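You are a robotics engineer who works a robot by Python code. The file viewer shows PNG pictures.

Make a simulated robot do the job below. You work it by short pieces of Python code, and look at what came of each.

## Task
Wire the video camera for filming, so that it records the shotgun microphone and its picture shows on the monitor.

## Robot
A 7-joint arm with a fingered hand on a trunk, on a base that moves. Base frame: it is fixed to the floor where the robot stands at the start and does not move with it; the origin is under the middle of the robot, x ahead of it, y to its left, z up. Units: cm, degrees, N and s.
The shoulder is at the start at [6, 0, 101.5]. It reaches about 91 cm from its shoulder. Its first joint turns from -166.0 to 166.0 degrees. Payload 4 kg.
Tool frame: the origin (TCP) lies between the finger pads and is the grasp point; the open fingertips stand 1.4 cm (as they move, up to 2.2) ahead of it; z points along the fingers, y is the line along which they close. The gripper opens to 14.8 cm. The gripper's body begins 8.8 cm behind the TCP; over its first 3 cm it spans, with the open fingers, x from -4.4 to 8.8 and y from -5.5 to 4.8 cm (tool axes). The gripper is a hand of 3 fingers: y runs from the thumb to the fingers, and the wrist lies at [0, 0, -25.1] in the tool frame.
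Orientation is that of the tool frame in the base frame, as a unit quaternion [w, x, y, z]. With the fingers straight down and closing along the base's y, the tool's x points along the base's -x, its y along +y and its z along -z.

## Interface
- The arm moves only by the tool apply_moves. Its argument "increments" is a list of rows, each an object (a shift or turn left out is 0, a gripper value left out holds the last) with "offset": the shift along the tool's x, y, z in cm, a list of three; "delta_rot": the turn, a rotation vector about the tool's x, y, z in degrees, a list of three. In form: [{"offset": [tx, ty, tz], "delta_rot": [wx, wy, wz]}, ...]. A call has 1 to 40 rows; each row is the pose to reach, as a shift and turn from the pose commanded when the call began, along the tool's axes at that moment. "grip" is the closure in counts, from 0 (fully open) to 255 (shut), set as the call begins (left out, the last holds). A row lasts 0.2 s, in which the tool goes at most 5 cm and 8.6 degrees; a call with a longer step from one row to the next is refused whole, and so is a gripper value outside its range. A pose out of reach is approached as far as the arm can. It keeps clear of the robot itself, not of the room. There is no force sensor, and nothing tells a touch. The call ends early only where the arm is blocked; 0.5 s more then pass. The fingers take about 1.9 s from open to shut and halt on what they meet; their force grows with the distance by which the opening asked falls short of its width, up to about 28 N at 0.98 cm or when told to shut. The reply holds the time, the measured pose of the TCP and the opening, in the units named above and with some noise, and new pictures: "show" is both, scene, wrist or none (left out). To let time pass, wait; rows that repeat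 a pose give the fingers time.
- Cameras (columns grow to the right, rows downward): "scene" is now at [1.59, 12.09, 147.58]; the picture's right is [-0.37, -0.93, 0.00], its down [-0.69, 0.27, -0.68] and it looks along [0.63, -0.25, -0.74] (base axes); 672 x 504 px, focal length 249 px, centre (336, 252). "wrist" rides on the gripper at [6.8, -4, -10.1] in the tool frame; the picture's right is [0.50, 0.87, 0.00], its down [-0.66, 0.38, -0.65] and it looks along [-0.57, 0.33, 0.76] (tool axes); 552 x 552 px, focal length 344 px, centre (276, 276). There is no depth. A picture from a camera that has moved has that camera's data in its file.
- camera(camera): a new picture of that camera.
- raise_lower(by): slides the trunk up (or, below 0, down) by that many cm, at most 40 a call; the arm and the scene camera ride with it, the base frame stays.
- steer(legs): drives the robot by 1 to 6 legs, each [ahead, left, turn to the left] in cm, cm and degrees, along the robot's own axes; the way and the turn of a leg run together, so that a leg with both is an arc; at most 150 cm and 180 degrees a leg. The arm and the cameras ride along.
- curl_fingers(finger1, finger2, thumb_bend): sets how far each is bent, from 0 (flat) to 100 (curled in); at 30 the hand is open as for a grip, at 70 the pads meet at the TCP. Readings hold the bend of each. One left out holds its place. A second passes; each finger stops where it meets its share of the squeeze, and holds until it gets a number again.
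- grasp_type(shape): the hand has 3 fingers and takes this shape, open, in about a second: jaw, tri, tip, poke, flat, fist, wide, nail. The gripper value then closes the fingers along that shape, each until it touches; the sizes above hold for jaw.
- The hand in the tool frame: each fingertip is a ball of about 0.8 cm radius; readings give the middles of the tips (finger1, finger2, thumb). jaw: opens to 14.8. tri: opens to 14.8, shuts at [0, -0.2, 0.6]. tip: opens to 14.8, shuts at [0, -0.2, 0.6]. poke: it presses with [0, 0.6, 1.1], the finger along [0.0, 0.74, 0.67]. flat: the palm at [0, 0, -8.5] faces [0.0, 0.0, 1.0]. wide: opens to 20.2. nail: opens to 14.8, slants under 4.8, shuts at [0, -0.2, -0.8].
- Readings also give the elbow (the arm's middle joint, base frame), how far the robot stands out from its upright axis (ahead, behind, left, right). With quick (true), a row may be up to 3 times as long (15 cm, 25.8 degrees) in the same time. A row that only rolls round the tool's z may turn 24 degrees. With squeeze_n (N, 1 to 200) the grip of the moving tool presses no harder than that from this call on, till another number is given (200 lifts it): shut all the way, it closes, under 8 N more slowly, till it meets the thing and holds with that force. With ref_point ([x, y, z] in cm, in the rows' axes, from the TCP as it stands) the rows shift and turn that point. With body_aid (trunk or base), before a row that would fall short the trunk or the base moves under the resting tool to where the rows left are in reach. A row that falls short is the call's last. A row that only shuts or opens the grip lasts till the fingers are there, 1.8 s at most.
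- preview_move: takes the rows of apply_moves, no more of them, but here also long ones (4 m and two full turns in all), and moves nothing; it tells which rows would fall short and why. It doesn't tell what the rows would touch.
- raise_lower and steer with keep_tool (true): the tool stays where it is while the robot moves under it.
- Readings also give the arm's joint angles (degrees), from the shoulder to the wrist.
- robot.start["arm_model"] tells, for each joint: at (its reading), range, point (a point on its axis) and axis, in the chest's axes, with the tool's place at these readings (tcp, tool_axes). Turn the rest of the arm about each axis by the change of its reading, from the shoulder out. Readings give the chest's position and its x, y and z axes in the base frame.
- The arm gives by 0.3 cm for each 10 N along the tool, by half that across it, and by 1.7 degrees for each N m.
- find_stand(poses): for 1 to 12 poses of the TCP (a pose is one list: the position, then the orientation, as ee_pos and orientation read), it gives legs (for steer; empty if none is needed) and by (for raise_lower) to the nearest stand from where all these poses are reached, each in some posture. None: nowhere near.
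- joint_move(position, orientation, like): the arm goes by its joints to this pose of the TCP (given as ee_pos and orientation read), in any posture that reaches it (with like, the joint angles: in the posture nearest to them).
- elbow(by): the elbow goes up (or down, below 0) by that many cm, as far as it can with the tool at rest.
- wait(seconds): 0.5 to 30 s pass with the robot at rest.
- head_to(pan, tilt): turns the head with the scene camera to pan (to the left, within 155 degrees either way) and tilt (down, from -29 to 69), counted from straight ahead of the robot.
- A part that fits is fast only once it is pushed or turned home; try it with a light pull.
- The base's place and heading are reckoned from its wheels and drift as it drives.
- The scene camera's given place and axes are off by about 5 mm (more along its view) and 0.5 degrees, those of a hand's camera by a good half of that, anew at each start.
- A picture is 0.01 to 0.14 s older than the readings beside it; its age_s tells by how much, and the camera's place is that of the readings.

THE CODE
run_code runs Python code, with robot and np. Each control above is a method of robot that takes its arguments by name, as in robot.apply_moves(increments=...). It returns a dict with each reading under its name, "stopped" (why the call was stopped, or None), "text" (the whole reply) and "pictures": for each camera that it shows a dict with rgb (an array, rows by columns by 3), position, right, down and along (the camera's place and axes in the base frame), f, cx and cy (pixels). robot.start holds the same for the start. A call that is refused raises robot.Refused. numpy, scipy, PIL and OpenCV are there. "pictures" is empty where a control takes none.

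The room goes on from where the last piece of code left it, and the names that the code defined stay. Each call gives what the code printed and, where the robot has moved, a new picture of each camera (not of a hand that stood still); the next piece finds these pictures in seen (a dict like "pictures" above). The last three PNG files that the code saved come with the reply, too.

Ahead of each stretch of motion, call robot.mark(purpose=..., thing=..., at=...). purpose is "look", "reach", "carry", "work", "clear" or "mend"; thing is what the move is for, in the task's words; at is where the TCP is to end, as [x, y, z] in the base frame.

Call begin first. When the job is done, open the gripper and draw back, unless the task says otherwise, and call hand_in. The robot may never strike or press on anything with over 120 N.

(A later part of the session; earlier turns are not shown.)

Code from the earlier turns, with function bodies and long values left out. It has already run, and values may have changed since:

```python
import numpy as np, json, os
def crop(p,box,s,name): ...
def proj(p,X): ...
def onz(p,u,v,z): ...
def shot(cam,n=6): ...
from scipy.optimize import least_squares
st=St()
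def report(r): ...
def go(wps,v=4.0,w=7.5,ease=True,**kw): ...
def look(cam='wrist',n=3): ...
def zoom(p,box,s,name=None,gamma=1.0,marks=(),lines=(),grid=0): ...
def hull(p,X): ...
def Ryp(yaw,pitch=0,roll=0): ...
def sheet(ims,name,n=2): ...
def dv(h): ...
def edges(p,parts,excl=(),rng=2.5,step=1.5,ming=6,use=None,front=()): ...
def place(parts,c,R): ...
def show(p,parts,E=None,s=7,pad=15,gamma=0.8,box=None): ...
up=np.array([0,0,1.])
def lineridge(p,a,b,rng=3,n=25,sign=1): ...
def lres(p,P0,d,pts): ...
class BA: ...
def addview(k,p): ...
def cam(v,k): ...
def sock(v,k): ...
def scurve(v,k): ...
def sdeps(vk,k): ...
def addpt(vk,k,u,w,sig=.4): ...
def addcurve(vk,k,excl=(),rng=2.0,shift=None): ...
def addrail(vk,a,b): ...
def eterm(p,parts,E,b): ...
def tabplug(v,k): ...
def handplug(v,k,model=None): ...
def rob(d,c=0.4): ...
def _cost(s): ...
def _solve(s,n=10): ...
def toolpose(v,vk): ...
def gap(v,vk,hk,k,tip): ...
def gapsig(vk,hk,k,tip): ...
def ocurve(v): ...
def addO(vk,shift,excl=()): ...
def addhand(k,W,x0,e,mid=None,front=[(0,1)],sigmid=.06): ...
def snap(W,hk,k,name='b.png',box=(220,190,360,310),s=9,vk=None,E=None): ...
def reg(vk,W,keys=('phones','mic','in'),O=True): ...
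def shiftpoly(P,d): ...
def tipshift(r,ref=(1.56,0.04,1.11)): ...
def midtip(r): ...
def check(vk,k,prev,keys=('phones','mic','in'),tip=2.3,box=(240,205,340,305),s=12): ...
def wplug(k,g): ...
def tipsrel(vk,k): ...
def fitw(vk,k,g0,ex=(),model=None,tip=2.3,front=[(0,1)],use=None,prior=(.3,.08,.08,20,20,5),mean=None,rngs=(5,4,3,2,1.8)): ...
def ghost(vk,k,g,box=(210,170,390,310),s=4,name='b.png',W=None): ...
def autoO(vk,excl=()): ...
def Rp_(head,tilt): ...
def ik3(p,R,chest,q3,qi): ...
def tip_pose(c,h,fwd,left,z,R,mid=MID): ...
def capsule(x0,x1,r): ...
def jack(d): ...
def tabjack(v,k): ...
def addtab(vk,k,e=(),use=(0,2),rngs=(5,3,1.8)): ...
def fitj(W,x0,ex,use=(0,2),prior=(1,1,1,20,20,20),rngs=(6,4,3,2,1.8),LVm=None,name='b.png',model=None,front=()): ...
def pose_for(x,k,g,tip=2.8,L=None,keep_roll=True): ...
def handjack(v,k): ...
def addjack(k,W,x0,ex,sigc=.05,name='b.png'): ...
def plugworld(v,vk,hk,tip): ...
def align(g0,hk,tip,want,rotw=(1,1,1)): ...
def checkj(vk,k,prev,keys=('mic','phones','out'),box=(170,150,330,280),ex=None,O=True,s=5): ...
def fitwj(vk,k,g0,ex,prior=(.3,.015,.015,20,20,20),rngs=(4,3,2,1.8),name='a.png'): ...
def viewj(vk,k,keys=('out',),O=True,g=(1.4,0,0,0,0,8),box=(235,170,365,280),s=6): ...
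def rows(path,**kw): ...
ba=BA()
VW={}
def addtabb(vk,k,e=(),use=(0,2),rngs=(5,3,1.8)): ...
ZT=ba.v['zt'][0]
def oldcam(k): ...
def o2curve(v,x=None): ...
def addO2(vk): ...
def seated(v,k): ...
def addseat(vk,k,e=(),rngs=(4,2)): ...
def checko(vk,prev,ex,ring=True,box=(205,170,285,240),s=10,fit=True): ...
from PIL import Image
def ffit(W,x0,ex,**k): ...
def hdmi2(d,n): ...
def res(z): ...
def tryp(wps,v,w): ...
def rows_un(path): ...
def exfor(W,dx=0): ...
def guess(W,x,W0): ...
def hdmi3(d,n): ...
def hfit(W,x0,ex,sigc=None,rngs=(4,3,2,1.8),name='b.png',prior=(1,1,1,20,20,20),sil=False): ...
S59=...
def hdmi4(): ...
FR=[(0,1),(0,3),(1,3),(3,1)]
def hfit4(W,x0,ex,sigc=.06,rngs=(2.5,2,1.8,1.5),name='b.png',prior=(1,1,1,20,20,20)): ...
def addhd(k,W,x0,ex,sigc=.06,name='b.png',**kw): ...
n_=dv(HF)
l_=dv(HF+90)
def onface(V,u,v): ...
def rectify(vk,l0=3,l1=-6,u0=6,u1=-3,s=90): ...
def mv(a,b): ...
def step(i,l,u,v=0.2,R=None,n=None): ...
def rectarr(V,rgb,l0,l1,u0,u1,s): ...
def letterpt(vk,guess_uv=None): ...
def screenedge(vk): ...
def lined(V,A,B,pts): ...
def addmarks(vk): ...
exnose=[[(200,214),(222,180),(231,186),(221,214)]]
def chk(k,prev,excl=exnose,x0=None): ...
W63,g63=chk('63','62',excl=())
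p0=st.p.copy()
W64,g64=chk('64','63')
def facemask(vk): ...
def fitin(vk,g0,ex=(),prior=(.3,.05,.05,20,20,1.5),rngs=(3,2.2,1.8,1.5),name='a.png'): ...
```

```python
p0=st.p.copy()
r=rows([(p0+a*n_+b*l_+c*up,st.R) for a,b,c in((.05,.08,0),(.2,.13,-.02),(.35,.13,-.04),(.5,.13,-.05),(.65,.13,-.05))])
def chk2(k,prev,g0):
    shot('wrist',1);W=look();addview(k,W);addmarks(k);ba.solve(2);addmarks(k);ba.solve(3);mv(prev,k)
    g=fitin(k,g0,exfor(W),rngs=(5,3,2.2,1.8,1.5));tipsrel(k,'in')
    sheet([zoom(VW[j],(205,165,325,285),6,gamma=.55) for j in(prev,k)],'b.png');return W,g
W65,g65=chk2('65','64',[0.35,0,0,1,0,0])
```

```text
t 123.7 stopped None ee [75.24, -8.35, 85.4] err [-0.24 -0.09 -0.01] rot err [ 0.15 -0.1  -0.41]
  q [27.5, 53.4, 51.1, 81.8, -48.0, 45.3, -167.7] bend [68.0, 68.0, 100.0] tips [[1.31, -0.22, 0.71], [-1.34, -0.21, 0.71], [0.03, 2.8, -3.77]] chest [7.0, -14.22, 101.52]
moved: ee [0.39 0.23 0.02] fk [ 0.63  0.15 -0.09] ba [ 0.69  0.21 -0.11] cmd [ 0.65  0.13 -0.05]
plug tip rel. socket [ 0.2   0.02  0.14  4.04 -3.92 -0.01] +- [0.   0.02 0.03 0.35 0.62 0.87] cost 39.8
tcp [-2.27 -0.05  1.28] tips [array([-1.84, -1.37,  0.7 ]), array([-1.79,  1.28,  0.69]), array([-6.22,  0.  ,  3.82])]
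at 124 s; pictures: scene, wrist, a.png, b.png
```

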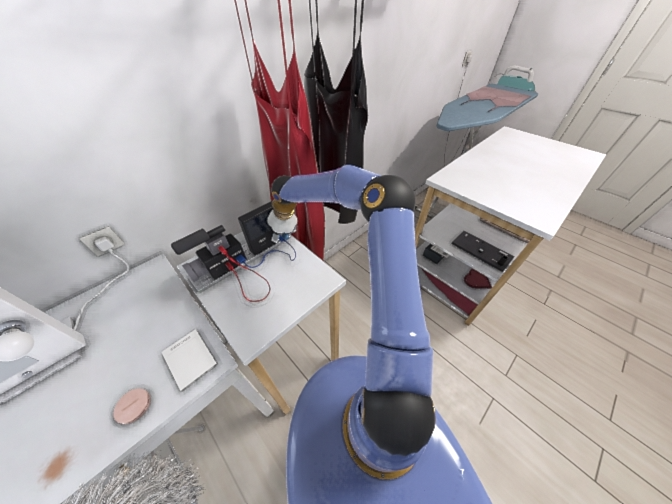

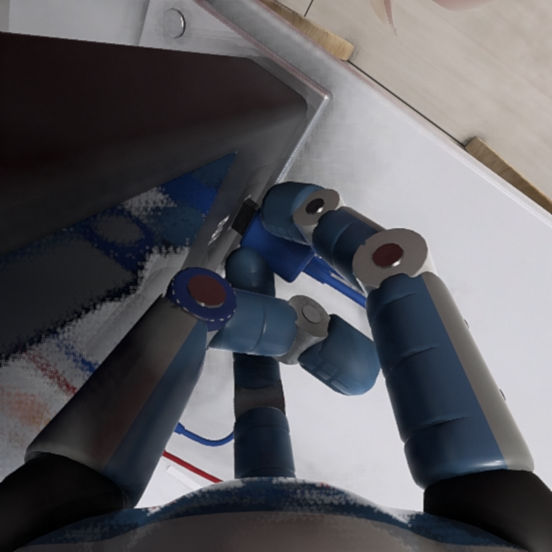

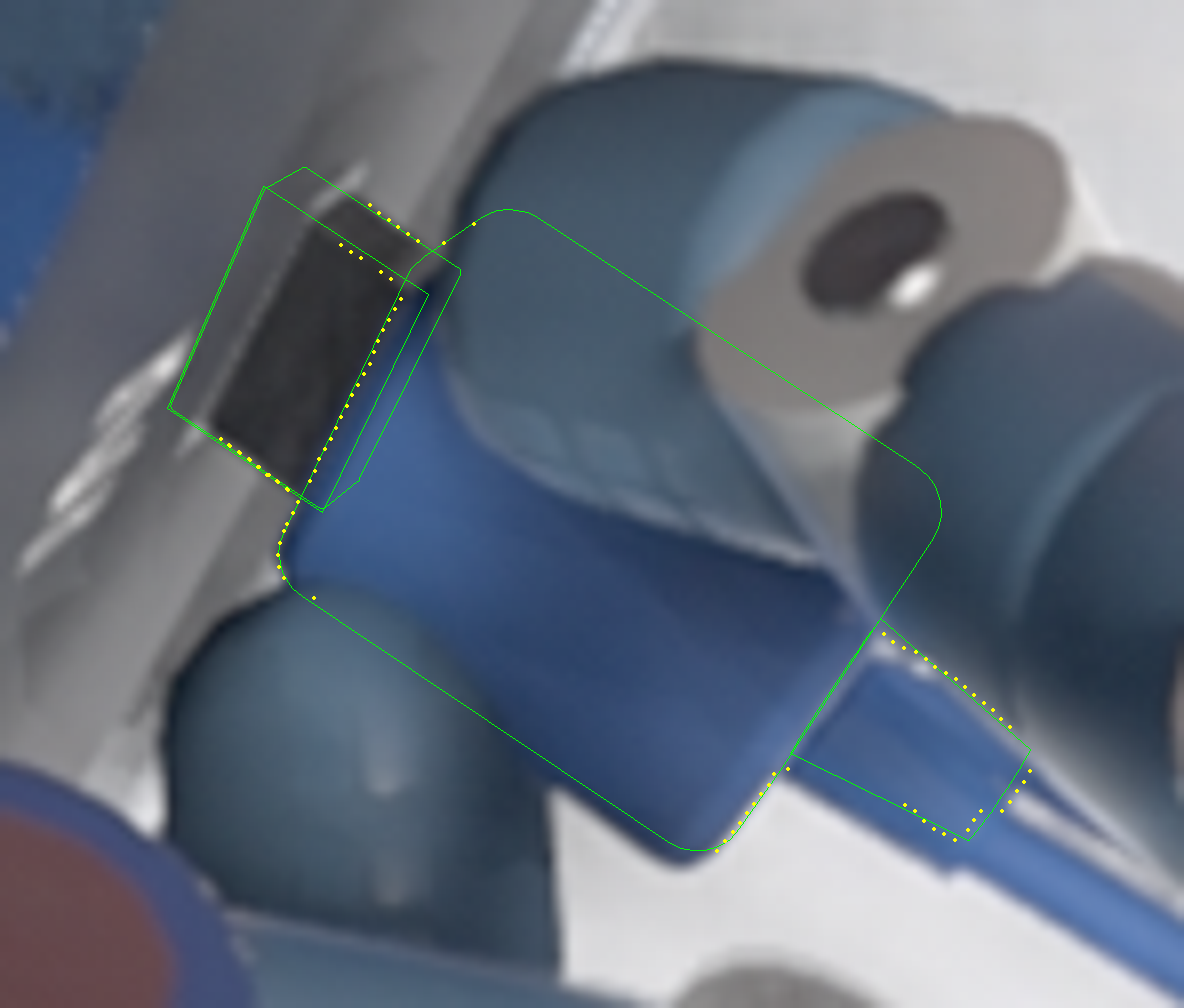

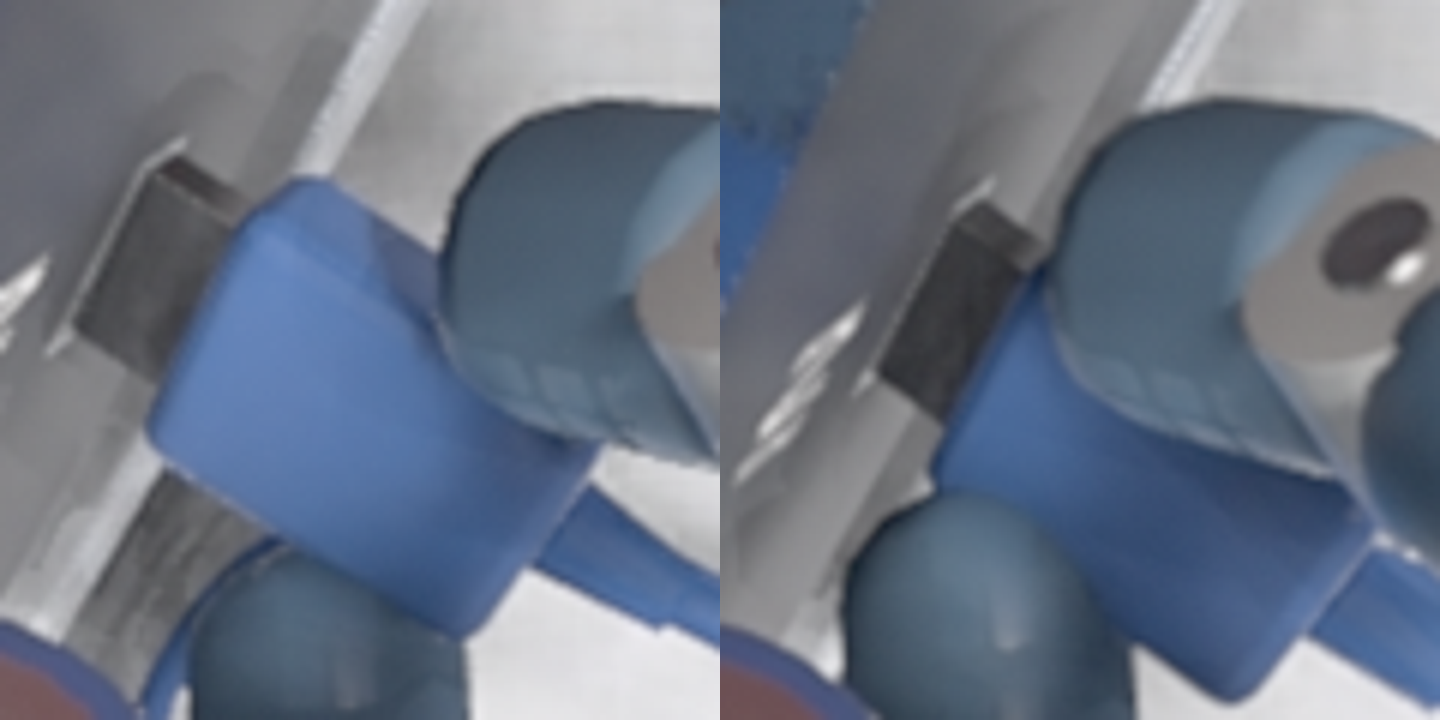

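```python
zoom(W65,(215,170,375,330),7,'b.png',gamma=.55,grid=10)
S65=shot('scene',6);crop(S65,(250,205,320,275),14,'c.png')
ex65=[[(262,195),(258,215),(262,228),(275,237),(312,246),(320,256),(340,272),(370,300),(400,300),(400,170),(270,170)],[(222,275),(226,255),(240,245),(258,248),(274,268),(276,300),(222,300)],[(312,250),(330,258),(350,280),(346,286),(330,270),(312,258)]]
for g0 in([0.2,0,0,0,0,0],[0.2,0,0,2,-4,0],[0.2,0,0,-2,4,0]):
    g=fitin('65',g0,ex65,rngs=(3,2.2,1.8,1.5),prior=(.3,.05,.08,20,20,1.5))
```

```text
plug tip rel. socket [ 0.13 -0.03  0.17 -2.33  0.76 -0.94] +- [0.   0.03 0.05 0.41 0.68 0.73] cost 31.8
plug tip rel. socket [ 0.17 -0.02  0.16  1.67 -5.56 -2.01] +- [0.   0.02 0.04 0.35 0.59 0.71] cost 20.5
plug tip rel. socket [ 0.14 -0.02  0.16 -2.37  0.83 -0.87] +- [0.   0.03 0.05 0.41 0.67 0.73] cost 30.4
at 124 s; pictures: b.png, c.png, a.png
```

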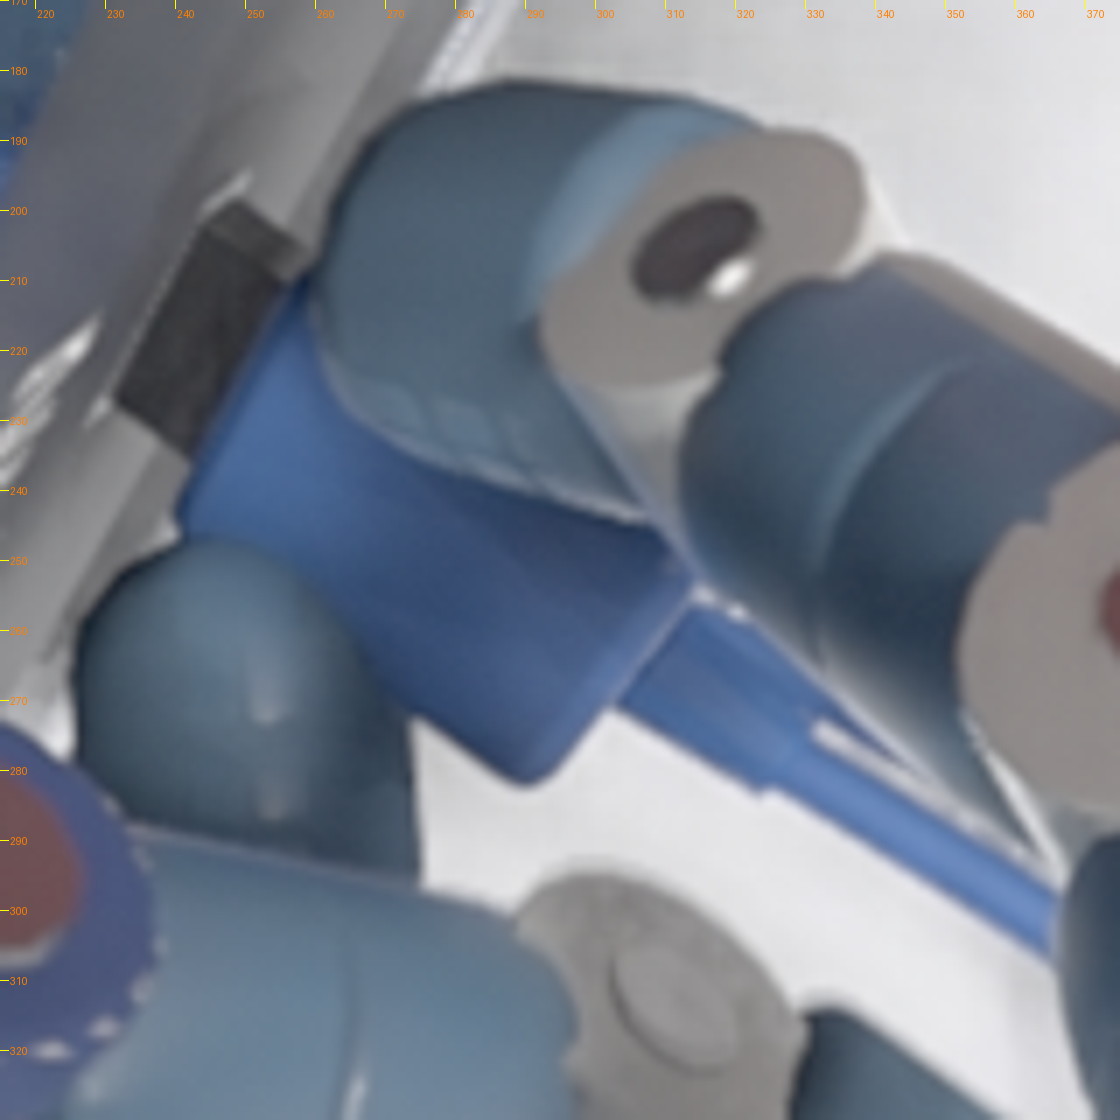

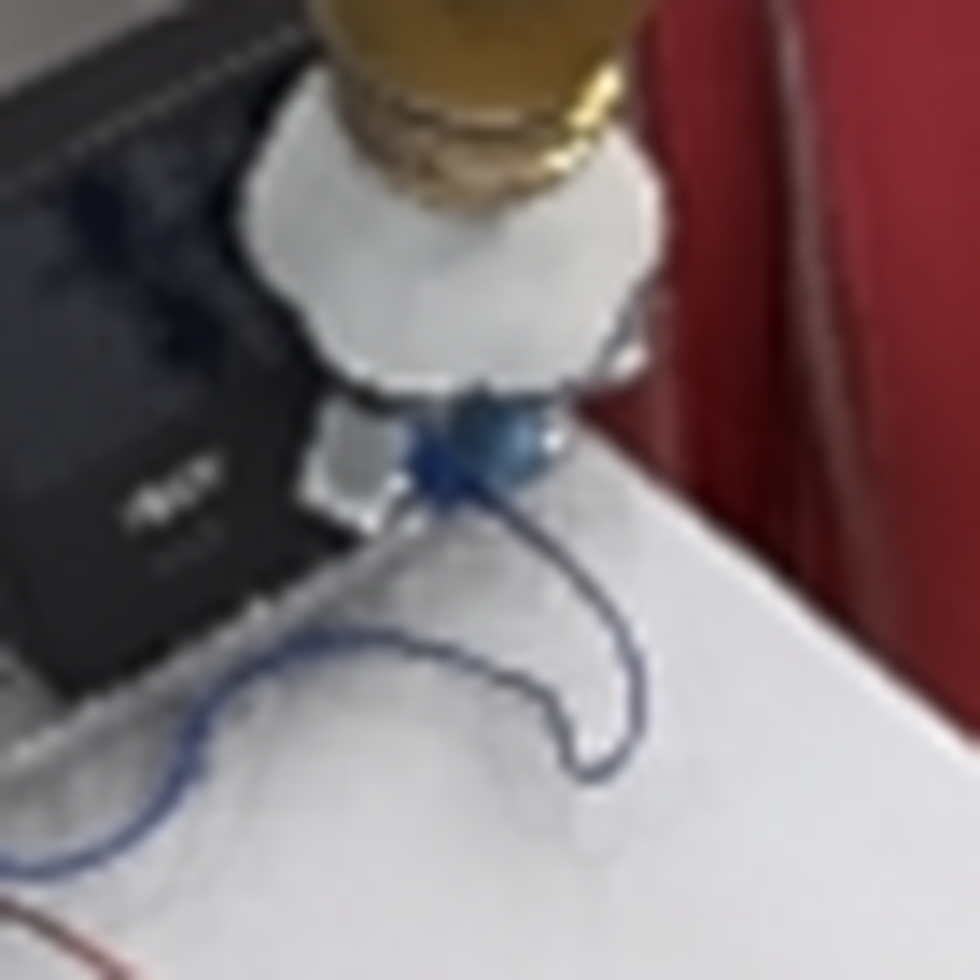

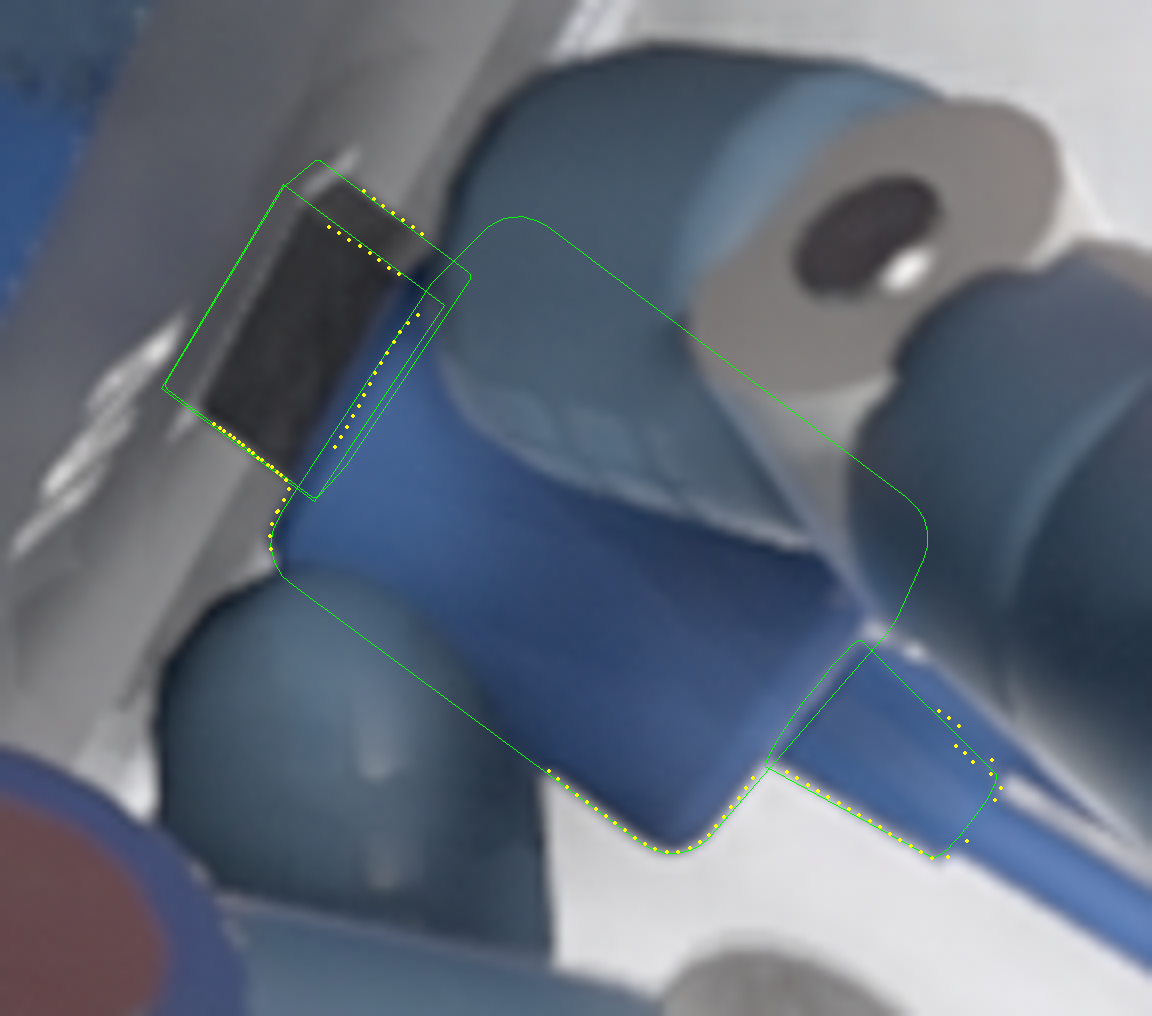

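```python
def plugat(g):
    Rf=Ryp(ba.v['h'][0]);Rp=Rf@Ryp(*g[3:]);t=sock(ba.v,'in')+Rf@np.array(g[:3]);return place(hdmi4(),t-Rp@[2.27,0,0],Rp),t,Rp
def sview(S,g,box=(272,228,302,258)):
    M,t,Rp=plugat(g);L=[hull(S,X)[0] for X in(M[0],M[2])]+[proj(S,np.array([t-Rp@[a,0,0] for a in(4.6,7.5)]))]
    return zoom(S,box,16,gamma=.8,lines=L)
g59=gap(ba.v,'59','p59','in',2.27)
H1=np.array([0.17,-0.02,0.16,1.67,-5.56,-2]);H2=np.array([0.25,0,0.16,-6,8,0])
sheet([sview(S59,g59),sview(S65,H1),sview(S65,H2),zoom(S59,(272,228,302,258),16,gamma=.8),zoom(S65,(272,228,302,258),16,gamma=.8)],'a.png',n=3)
V=cam(ba.v,'65')
sheet([zoom(W65,(215,180,355,310),5.5,gamma=.55,lines=[hull(V,X)[0] for X in plugat(g)[0]]) for g in(H1,H2)],'b.png')
```

```text
at 124 s; pictures: a.png, b.png
```

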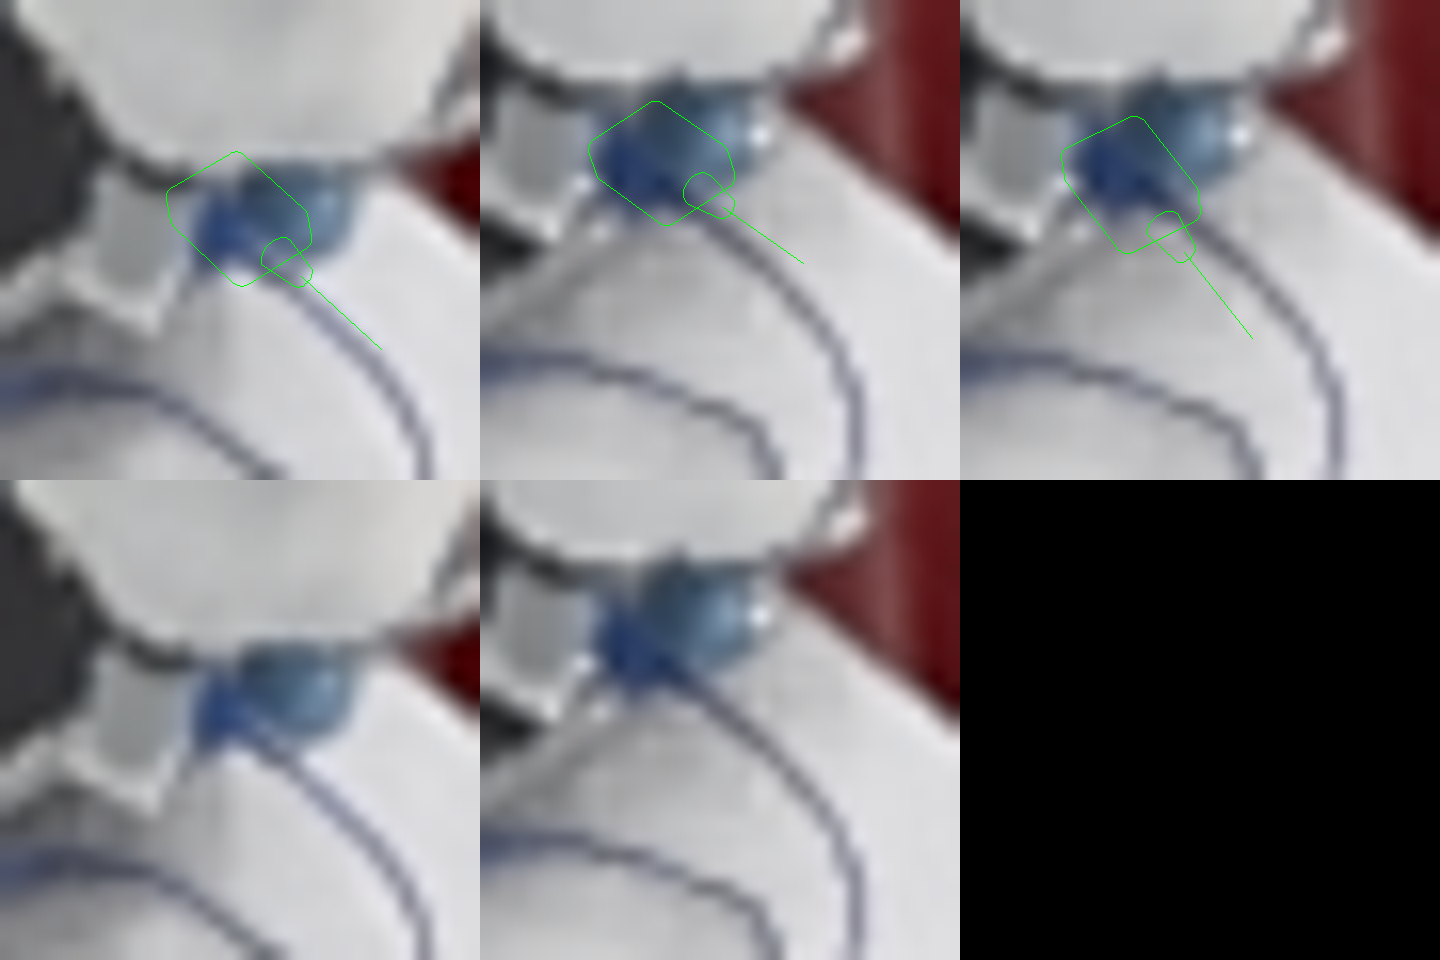

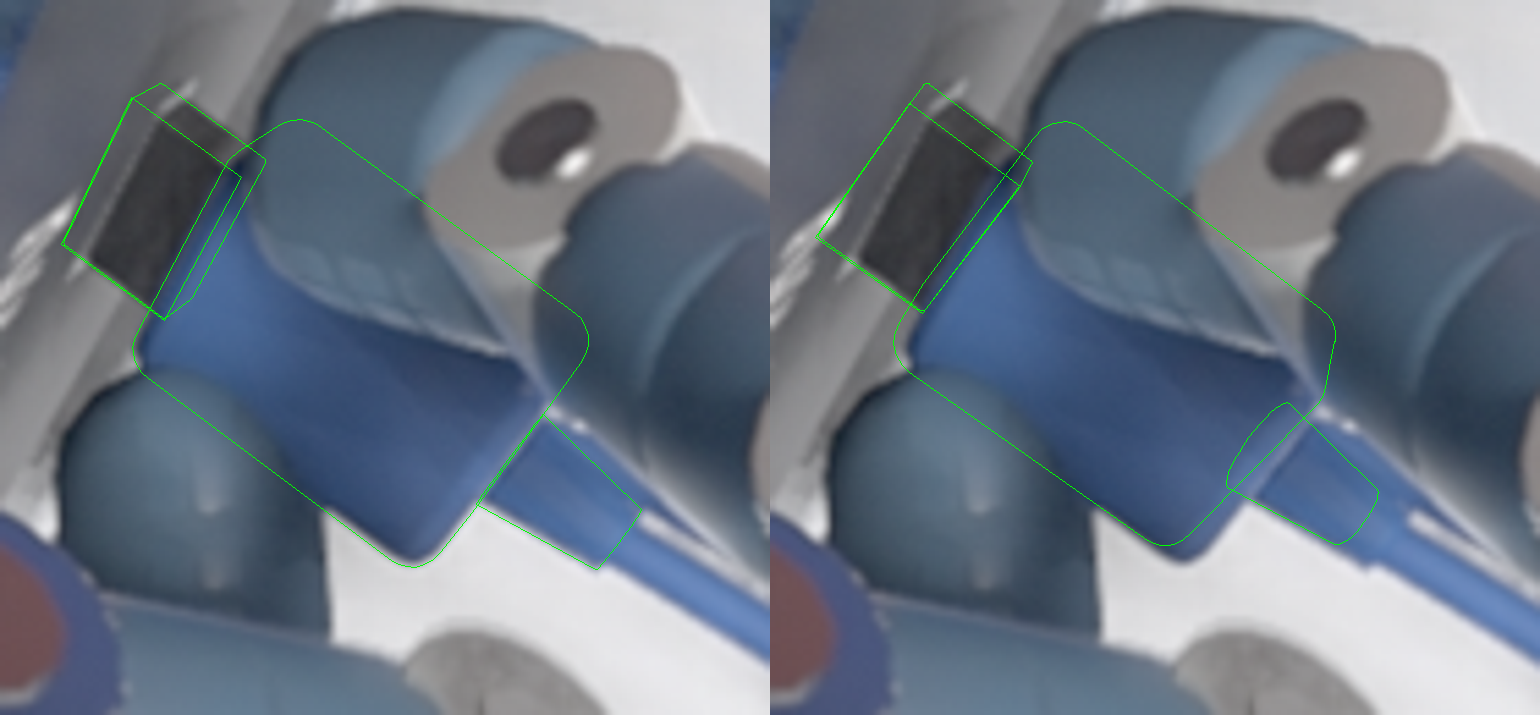

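```python
rc=robot.camera(camera='wrist');print(rc['text'])
Wn=shot('wrist',3)
sheet([zoom(W,(150,170,390,400),3.4,gamma=.6,grid=20) for W in(W64,W65,Wn)]+[Image.fromarray(np.clip(128+2*(W65['rgb']-W64['rgb']),0,255).astype('uint8')).crop((150,170,390,400)).resize((816,782))],'a.png')
print(np.abs(Wn['rgb']-W65['rgb'])[170:400,150:390].mean())
```

```text
taken
2.766394927536232
at 124 s; pictures: a.png
```

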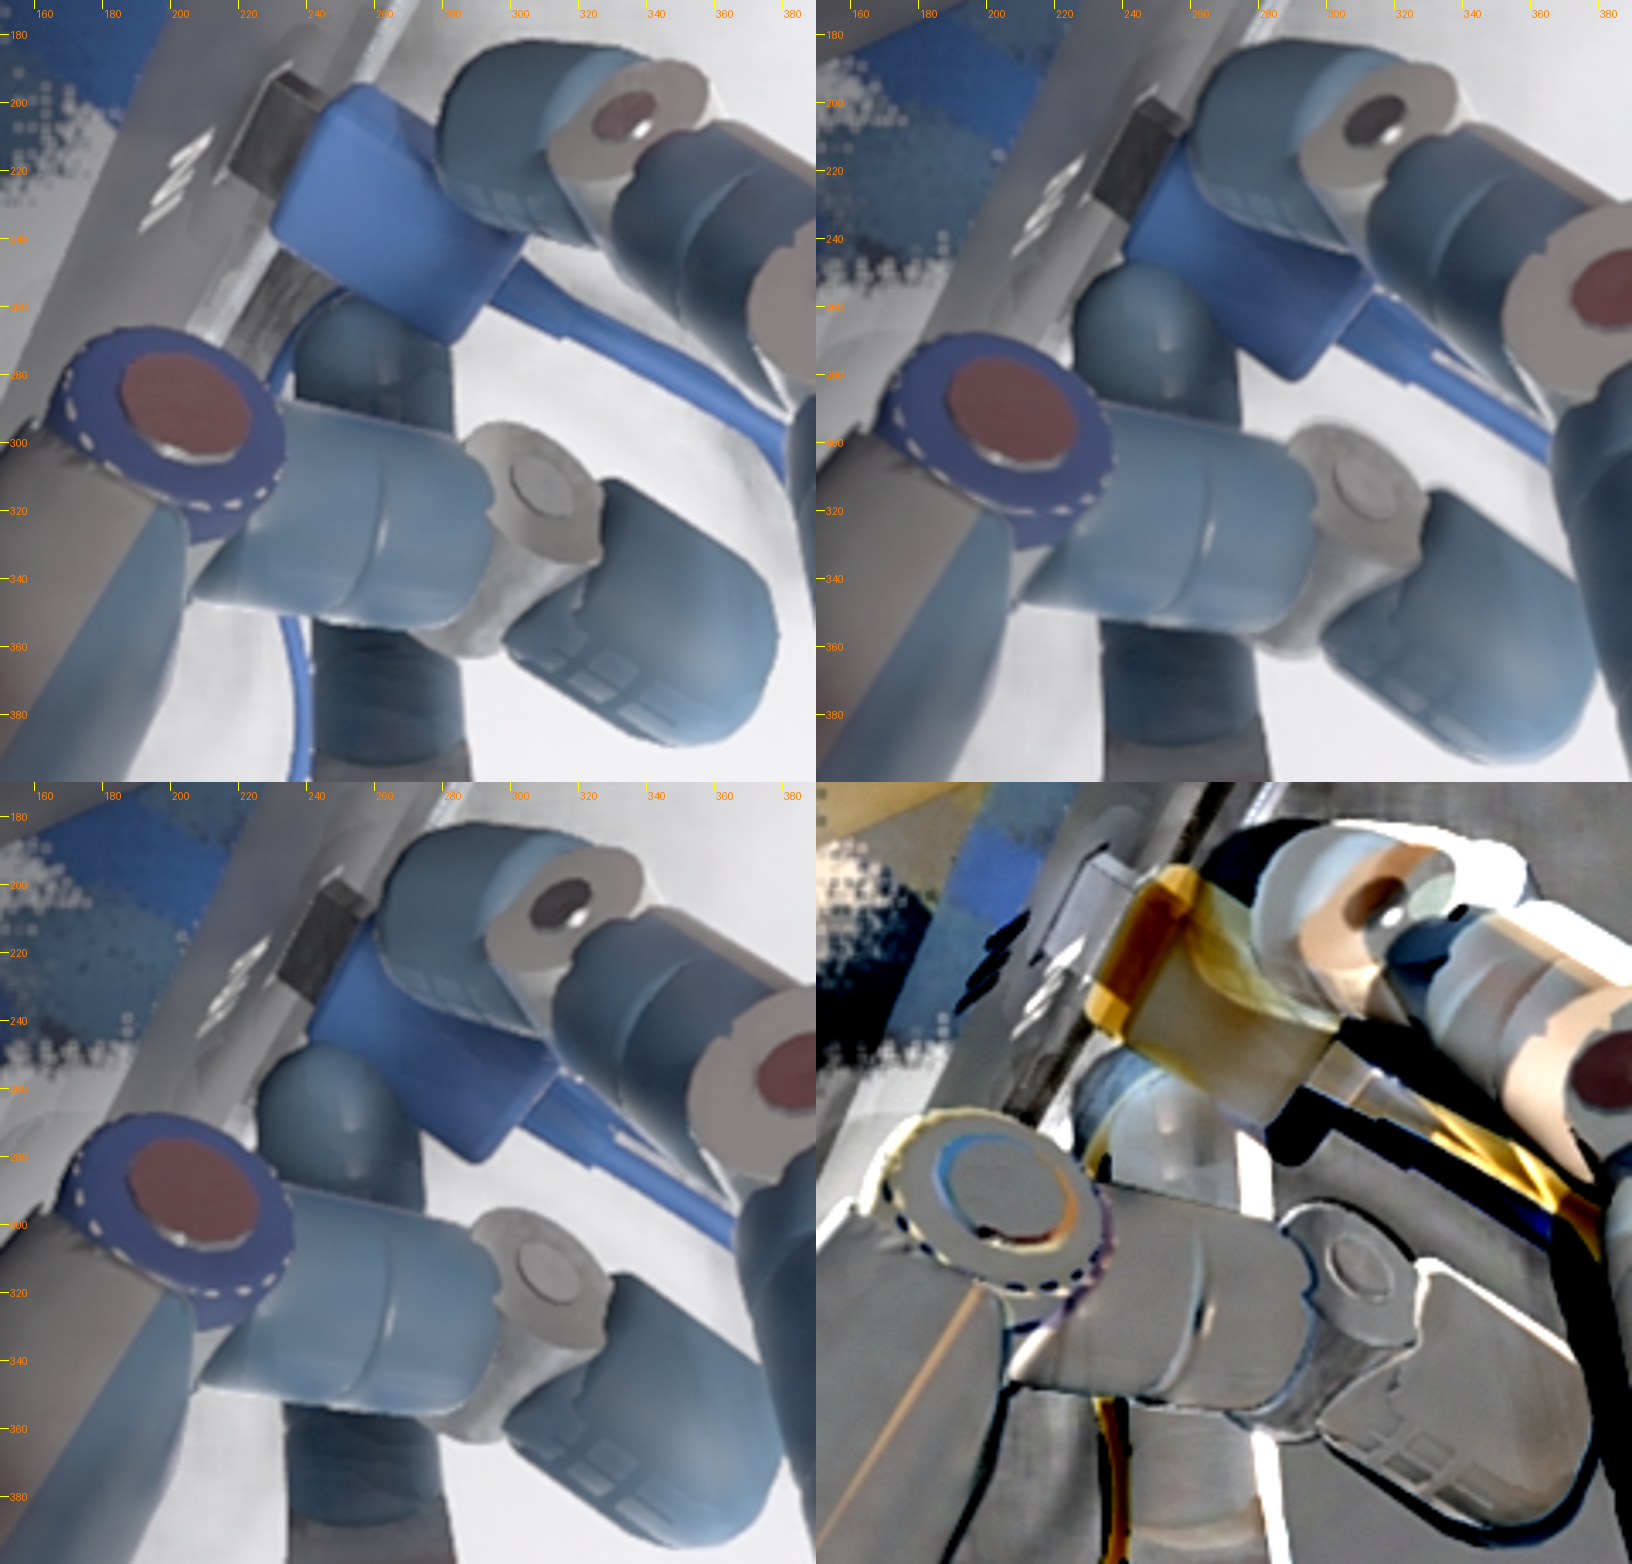

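```python
robot.mark(purpose='reach',thing='started video plug: take it behind its shoulders',at=[float(x) for x in sock(ba.v,'in')-3.9*n_+0.8*up])
r=robot.curl_fingers(finger1=60.5,finger2=60.5);report(r)
shot('wrist',1);W66=look();addview('66',W66);addmarks('66');ba.solve(2);addmarks('66');ba.solve(3);mv('65','66')
sheet([zoom(VW[j],(205,165,365,325),5,gamma=.55,grid=20) for j in('65','66')],'b.png')
```

```text
t 125.4 stopped None ee [75.27, -8.33, 85.38] err [-0.21 -0.07 -0.03] rot err [ 0.15 -0.1  -0.41]
  q [27.4, 53.4, 51.1, 81.7, -48.1, 45.3, -167.7] bend [60.0, 60.0, 100.0] tips [[2.24, 1.26, 0.5], [-2.3, 1.21, 0.68], [0.05, 2.78, -3.89]] chest [7.01, -14.21, 101.52]
moved: ee [ 0.04  0.01 -0.02] fk [0.1  0.03 0.05] ba [ 0.07 -0.02 -0.09] cmd [0. 0. 0.]
at 126 s; pictures: scene, wrist, b.png
```

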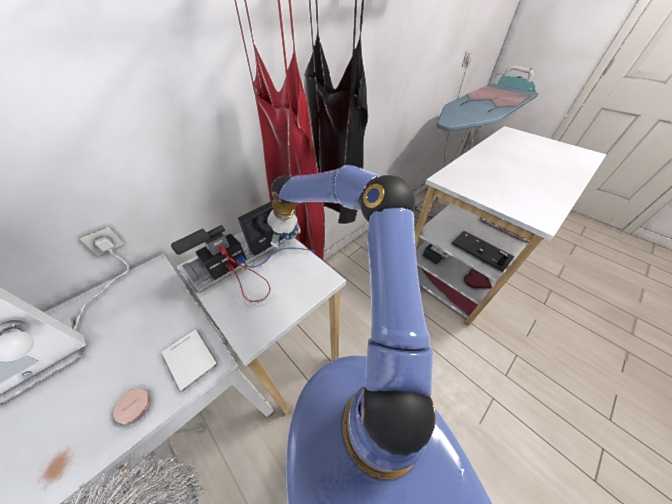

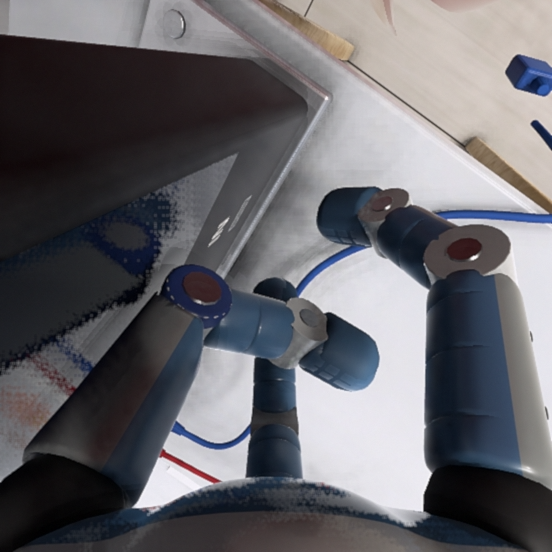

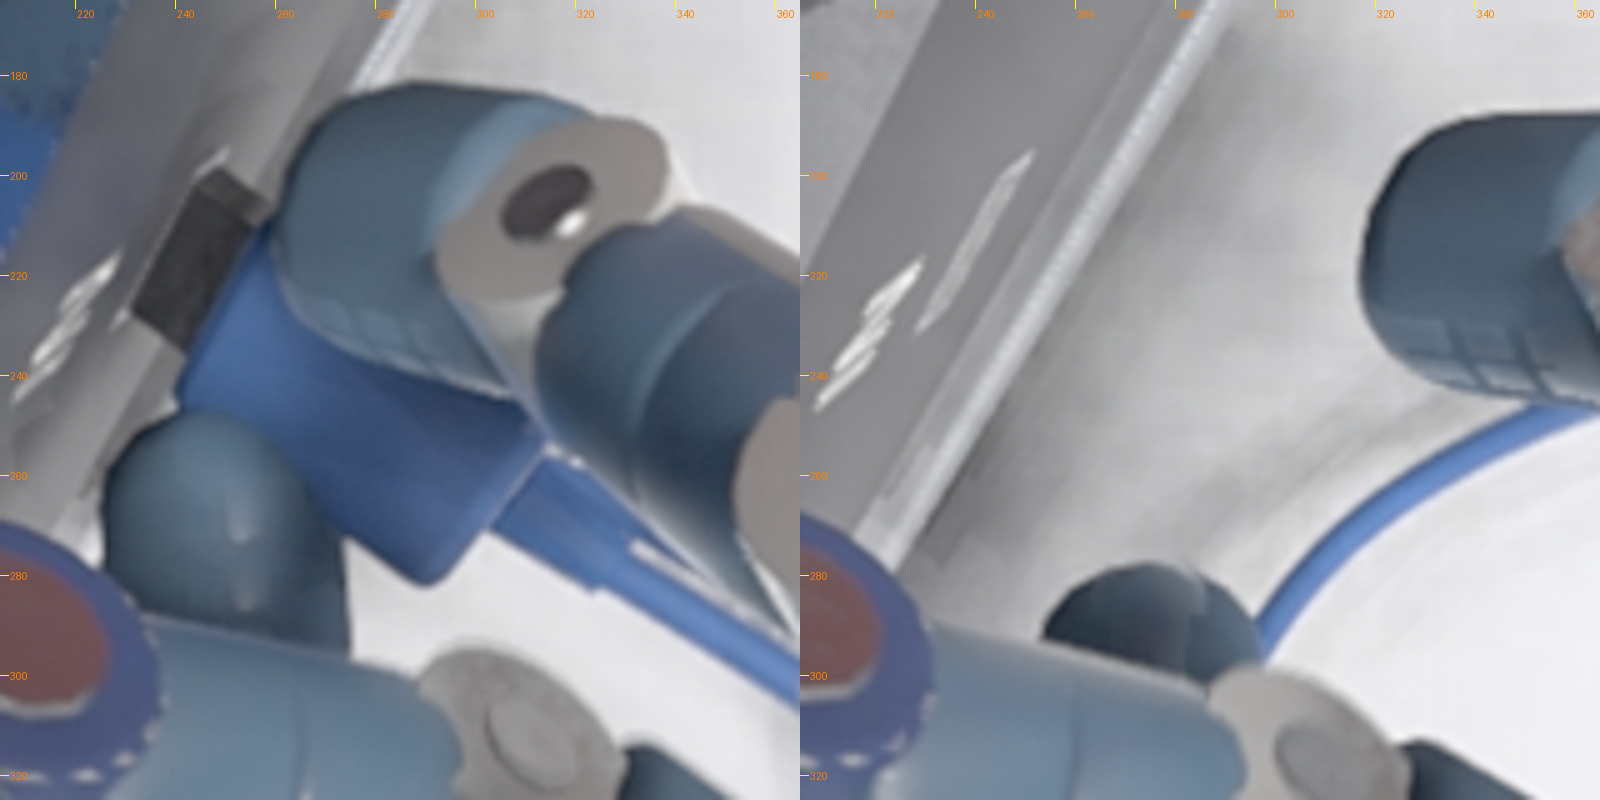

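```python
Wn=shot('wrist',3);Sn=shot('scene',6)
crop(Sn,(200,190,380,330),7,'a.png')
zoom(Wn,(300,0,552,280),4,'b.png',gamma=.8,grid=20)
```

```text
at 130 s; pictures: a.png, b.png
```

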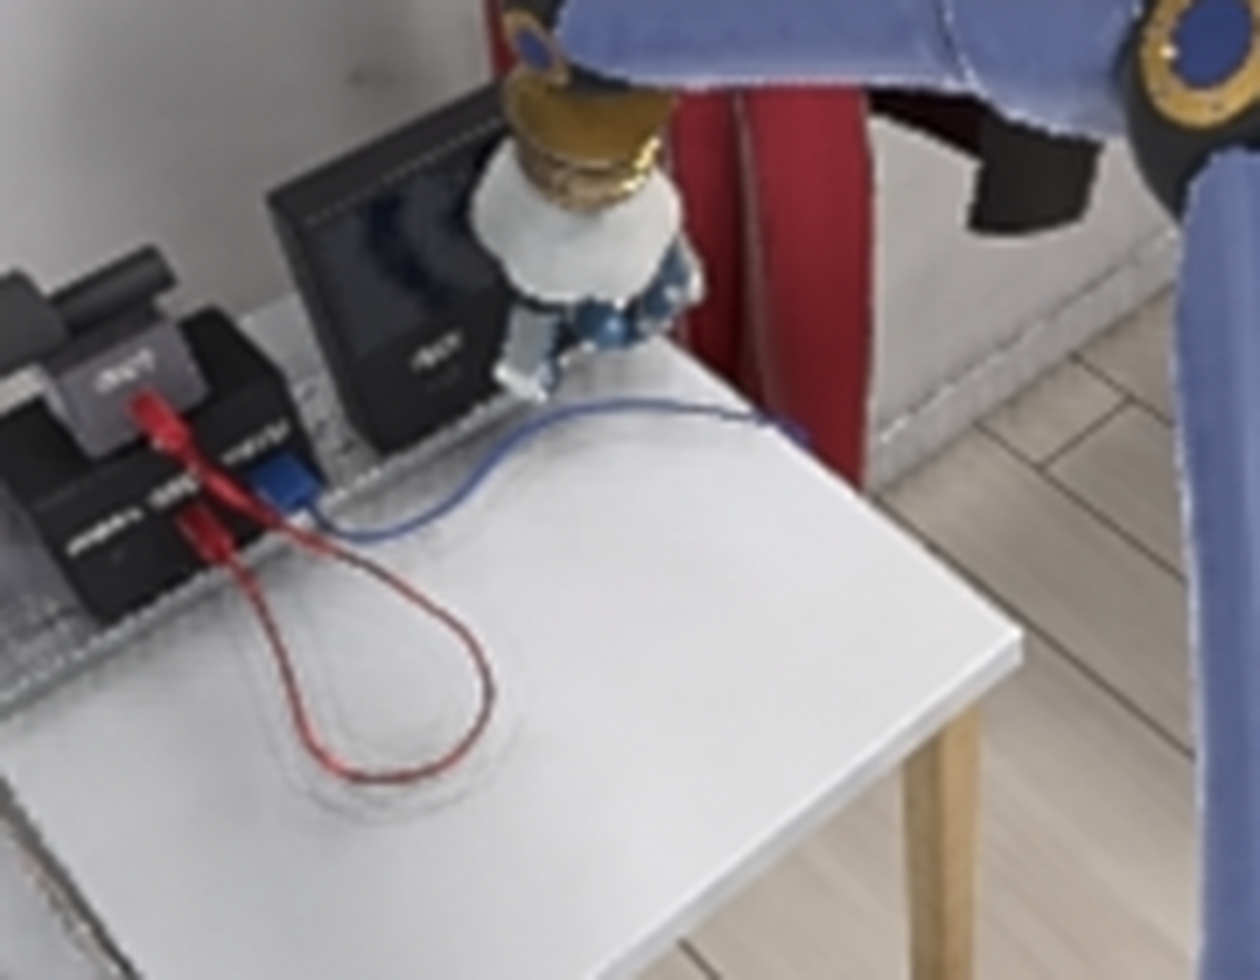

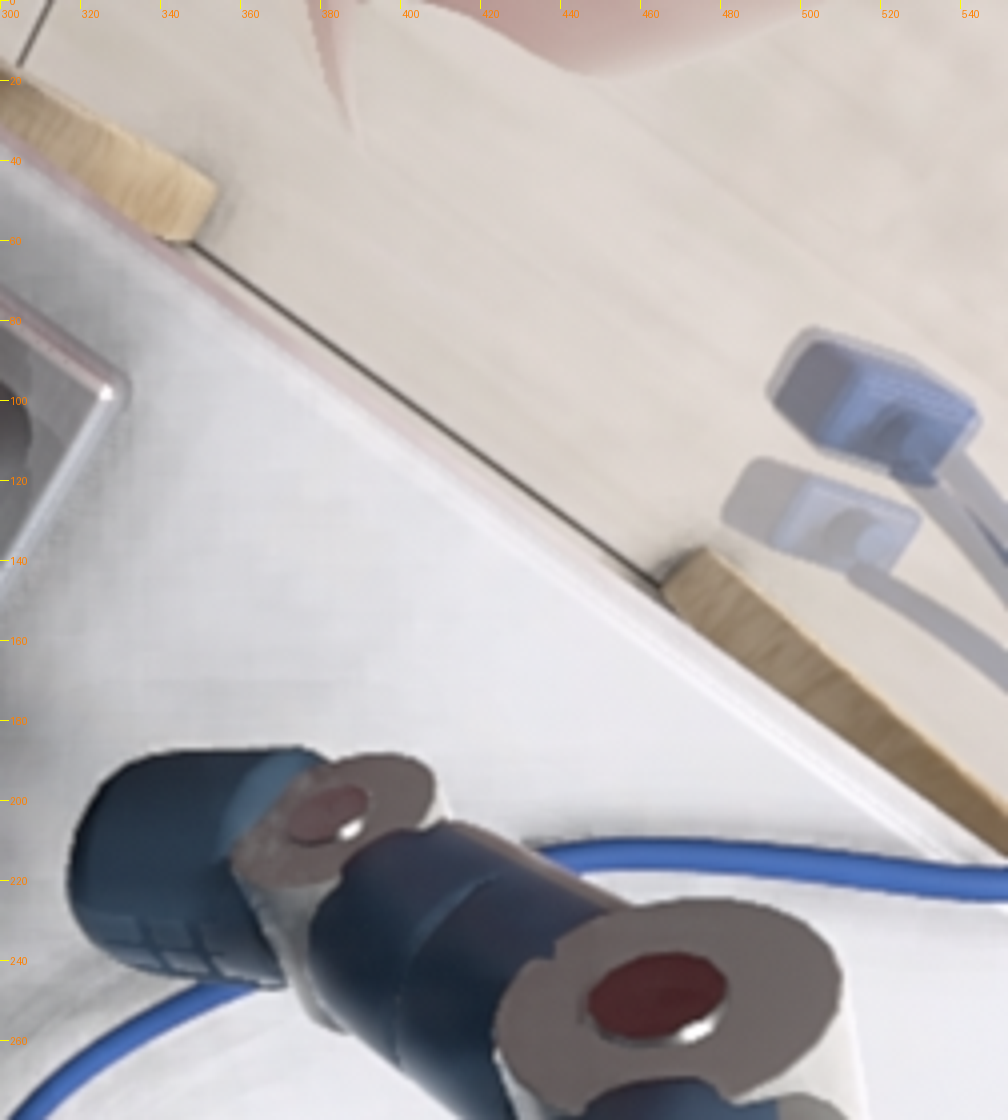

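```python
fr=[shot('wrist',1) for _ in range(6)]
sheet([zoom(W,(452,60,552,200),5,gamma=.8,grid=20) for W in fr],'a.png',n=3)
V=cam(ba.v,'66');sIN=sock(ba.v,'in');HF=ba.v['h'][0];n_=dv(HF);l_=dv(HF+90);Rf=Ryp(HF)
def F(P): return (Rf.T@(np.array(P)-sIN)).round(2)
def UF(i,l,u): return sIN+Rf@np.array([i,l,u],float)
print('sIN',sIN,HF,'table',ZT-sIN[2])
print('edge',[F(onz(V,*q,ZT)) for q in[(305,36),(400,105),(470,157),(545,213)]])
print('cable',[F(onz(V,*q,ZT+.25)) for q in[(305,278),(330,258),(355,248),(440,214),(480,214),(520,218),(550,221)]])
print('scene edge',[F(onz(Sn,200+a/7,190+b/7,ZT)) for a,b in[(665,338),(790,447),(1022,635),(600,970)]])
print('scene cable',[F(onz(Sn,200+a/7,190+b/7,ZT+.25)) for a,b in[(500,450),(560,415),(640,403),(700,408),(765,418)]])
Image.fromarray(np.clip(Sn['rgb'],0,255).astype('uint8')).resize((1344,1008),Image.LANCZOS).save('b.png')
```

```text
sIN [77.43 -7.4  84.26] 21.90746465674677 table -4.106087972313404
edge [array([ 1.93, -6.11, -4.11]), array([-2.81, -6.11, -4.11]), array([-6.4 , -6.08, -4.11]), array([-10.32,  -6.03,  -4.11])]
cable [array([-4.2 ,  3.17, -3.86]), array([-4.56,  1.27, -3.86]), array([-5.22, -0.  , -3.86]), array([-7.11, -3.66, -3.86]), array([-8.36, -4.61, -3.86]), array([-9.67, -5.37, -3.86]), array([-10.61,  -5.92,  -3.86])]
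scene edge [array([-0.97, -5.49, -4.11]), array([-11.95,  -5.28,  -4.11]), array([-28.74,  -5.52,  -4.11]), array([-28.71,  18.91,  -4.11])]
scene cable [array([-1.94,  5.87, -3.86]), array([-2.03,  2.18, -3.86]), array([-4.23, -1.4 , -3.86]), array([-6.71, -3.48, -3.86]), array([-9.65, -5.51, -3.86])]
at 133 s; pictures: a.png, b.png
```

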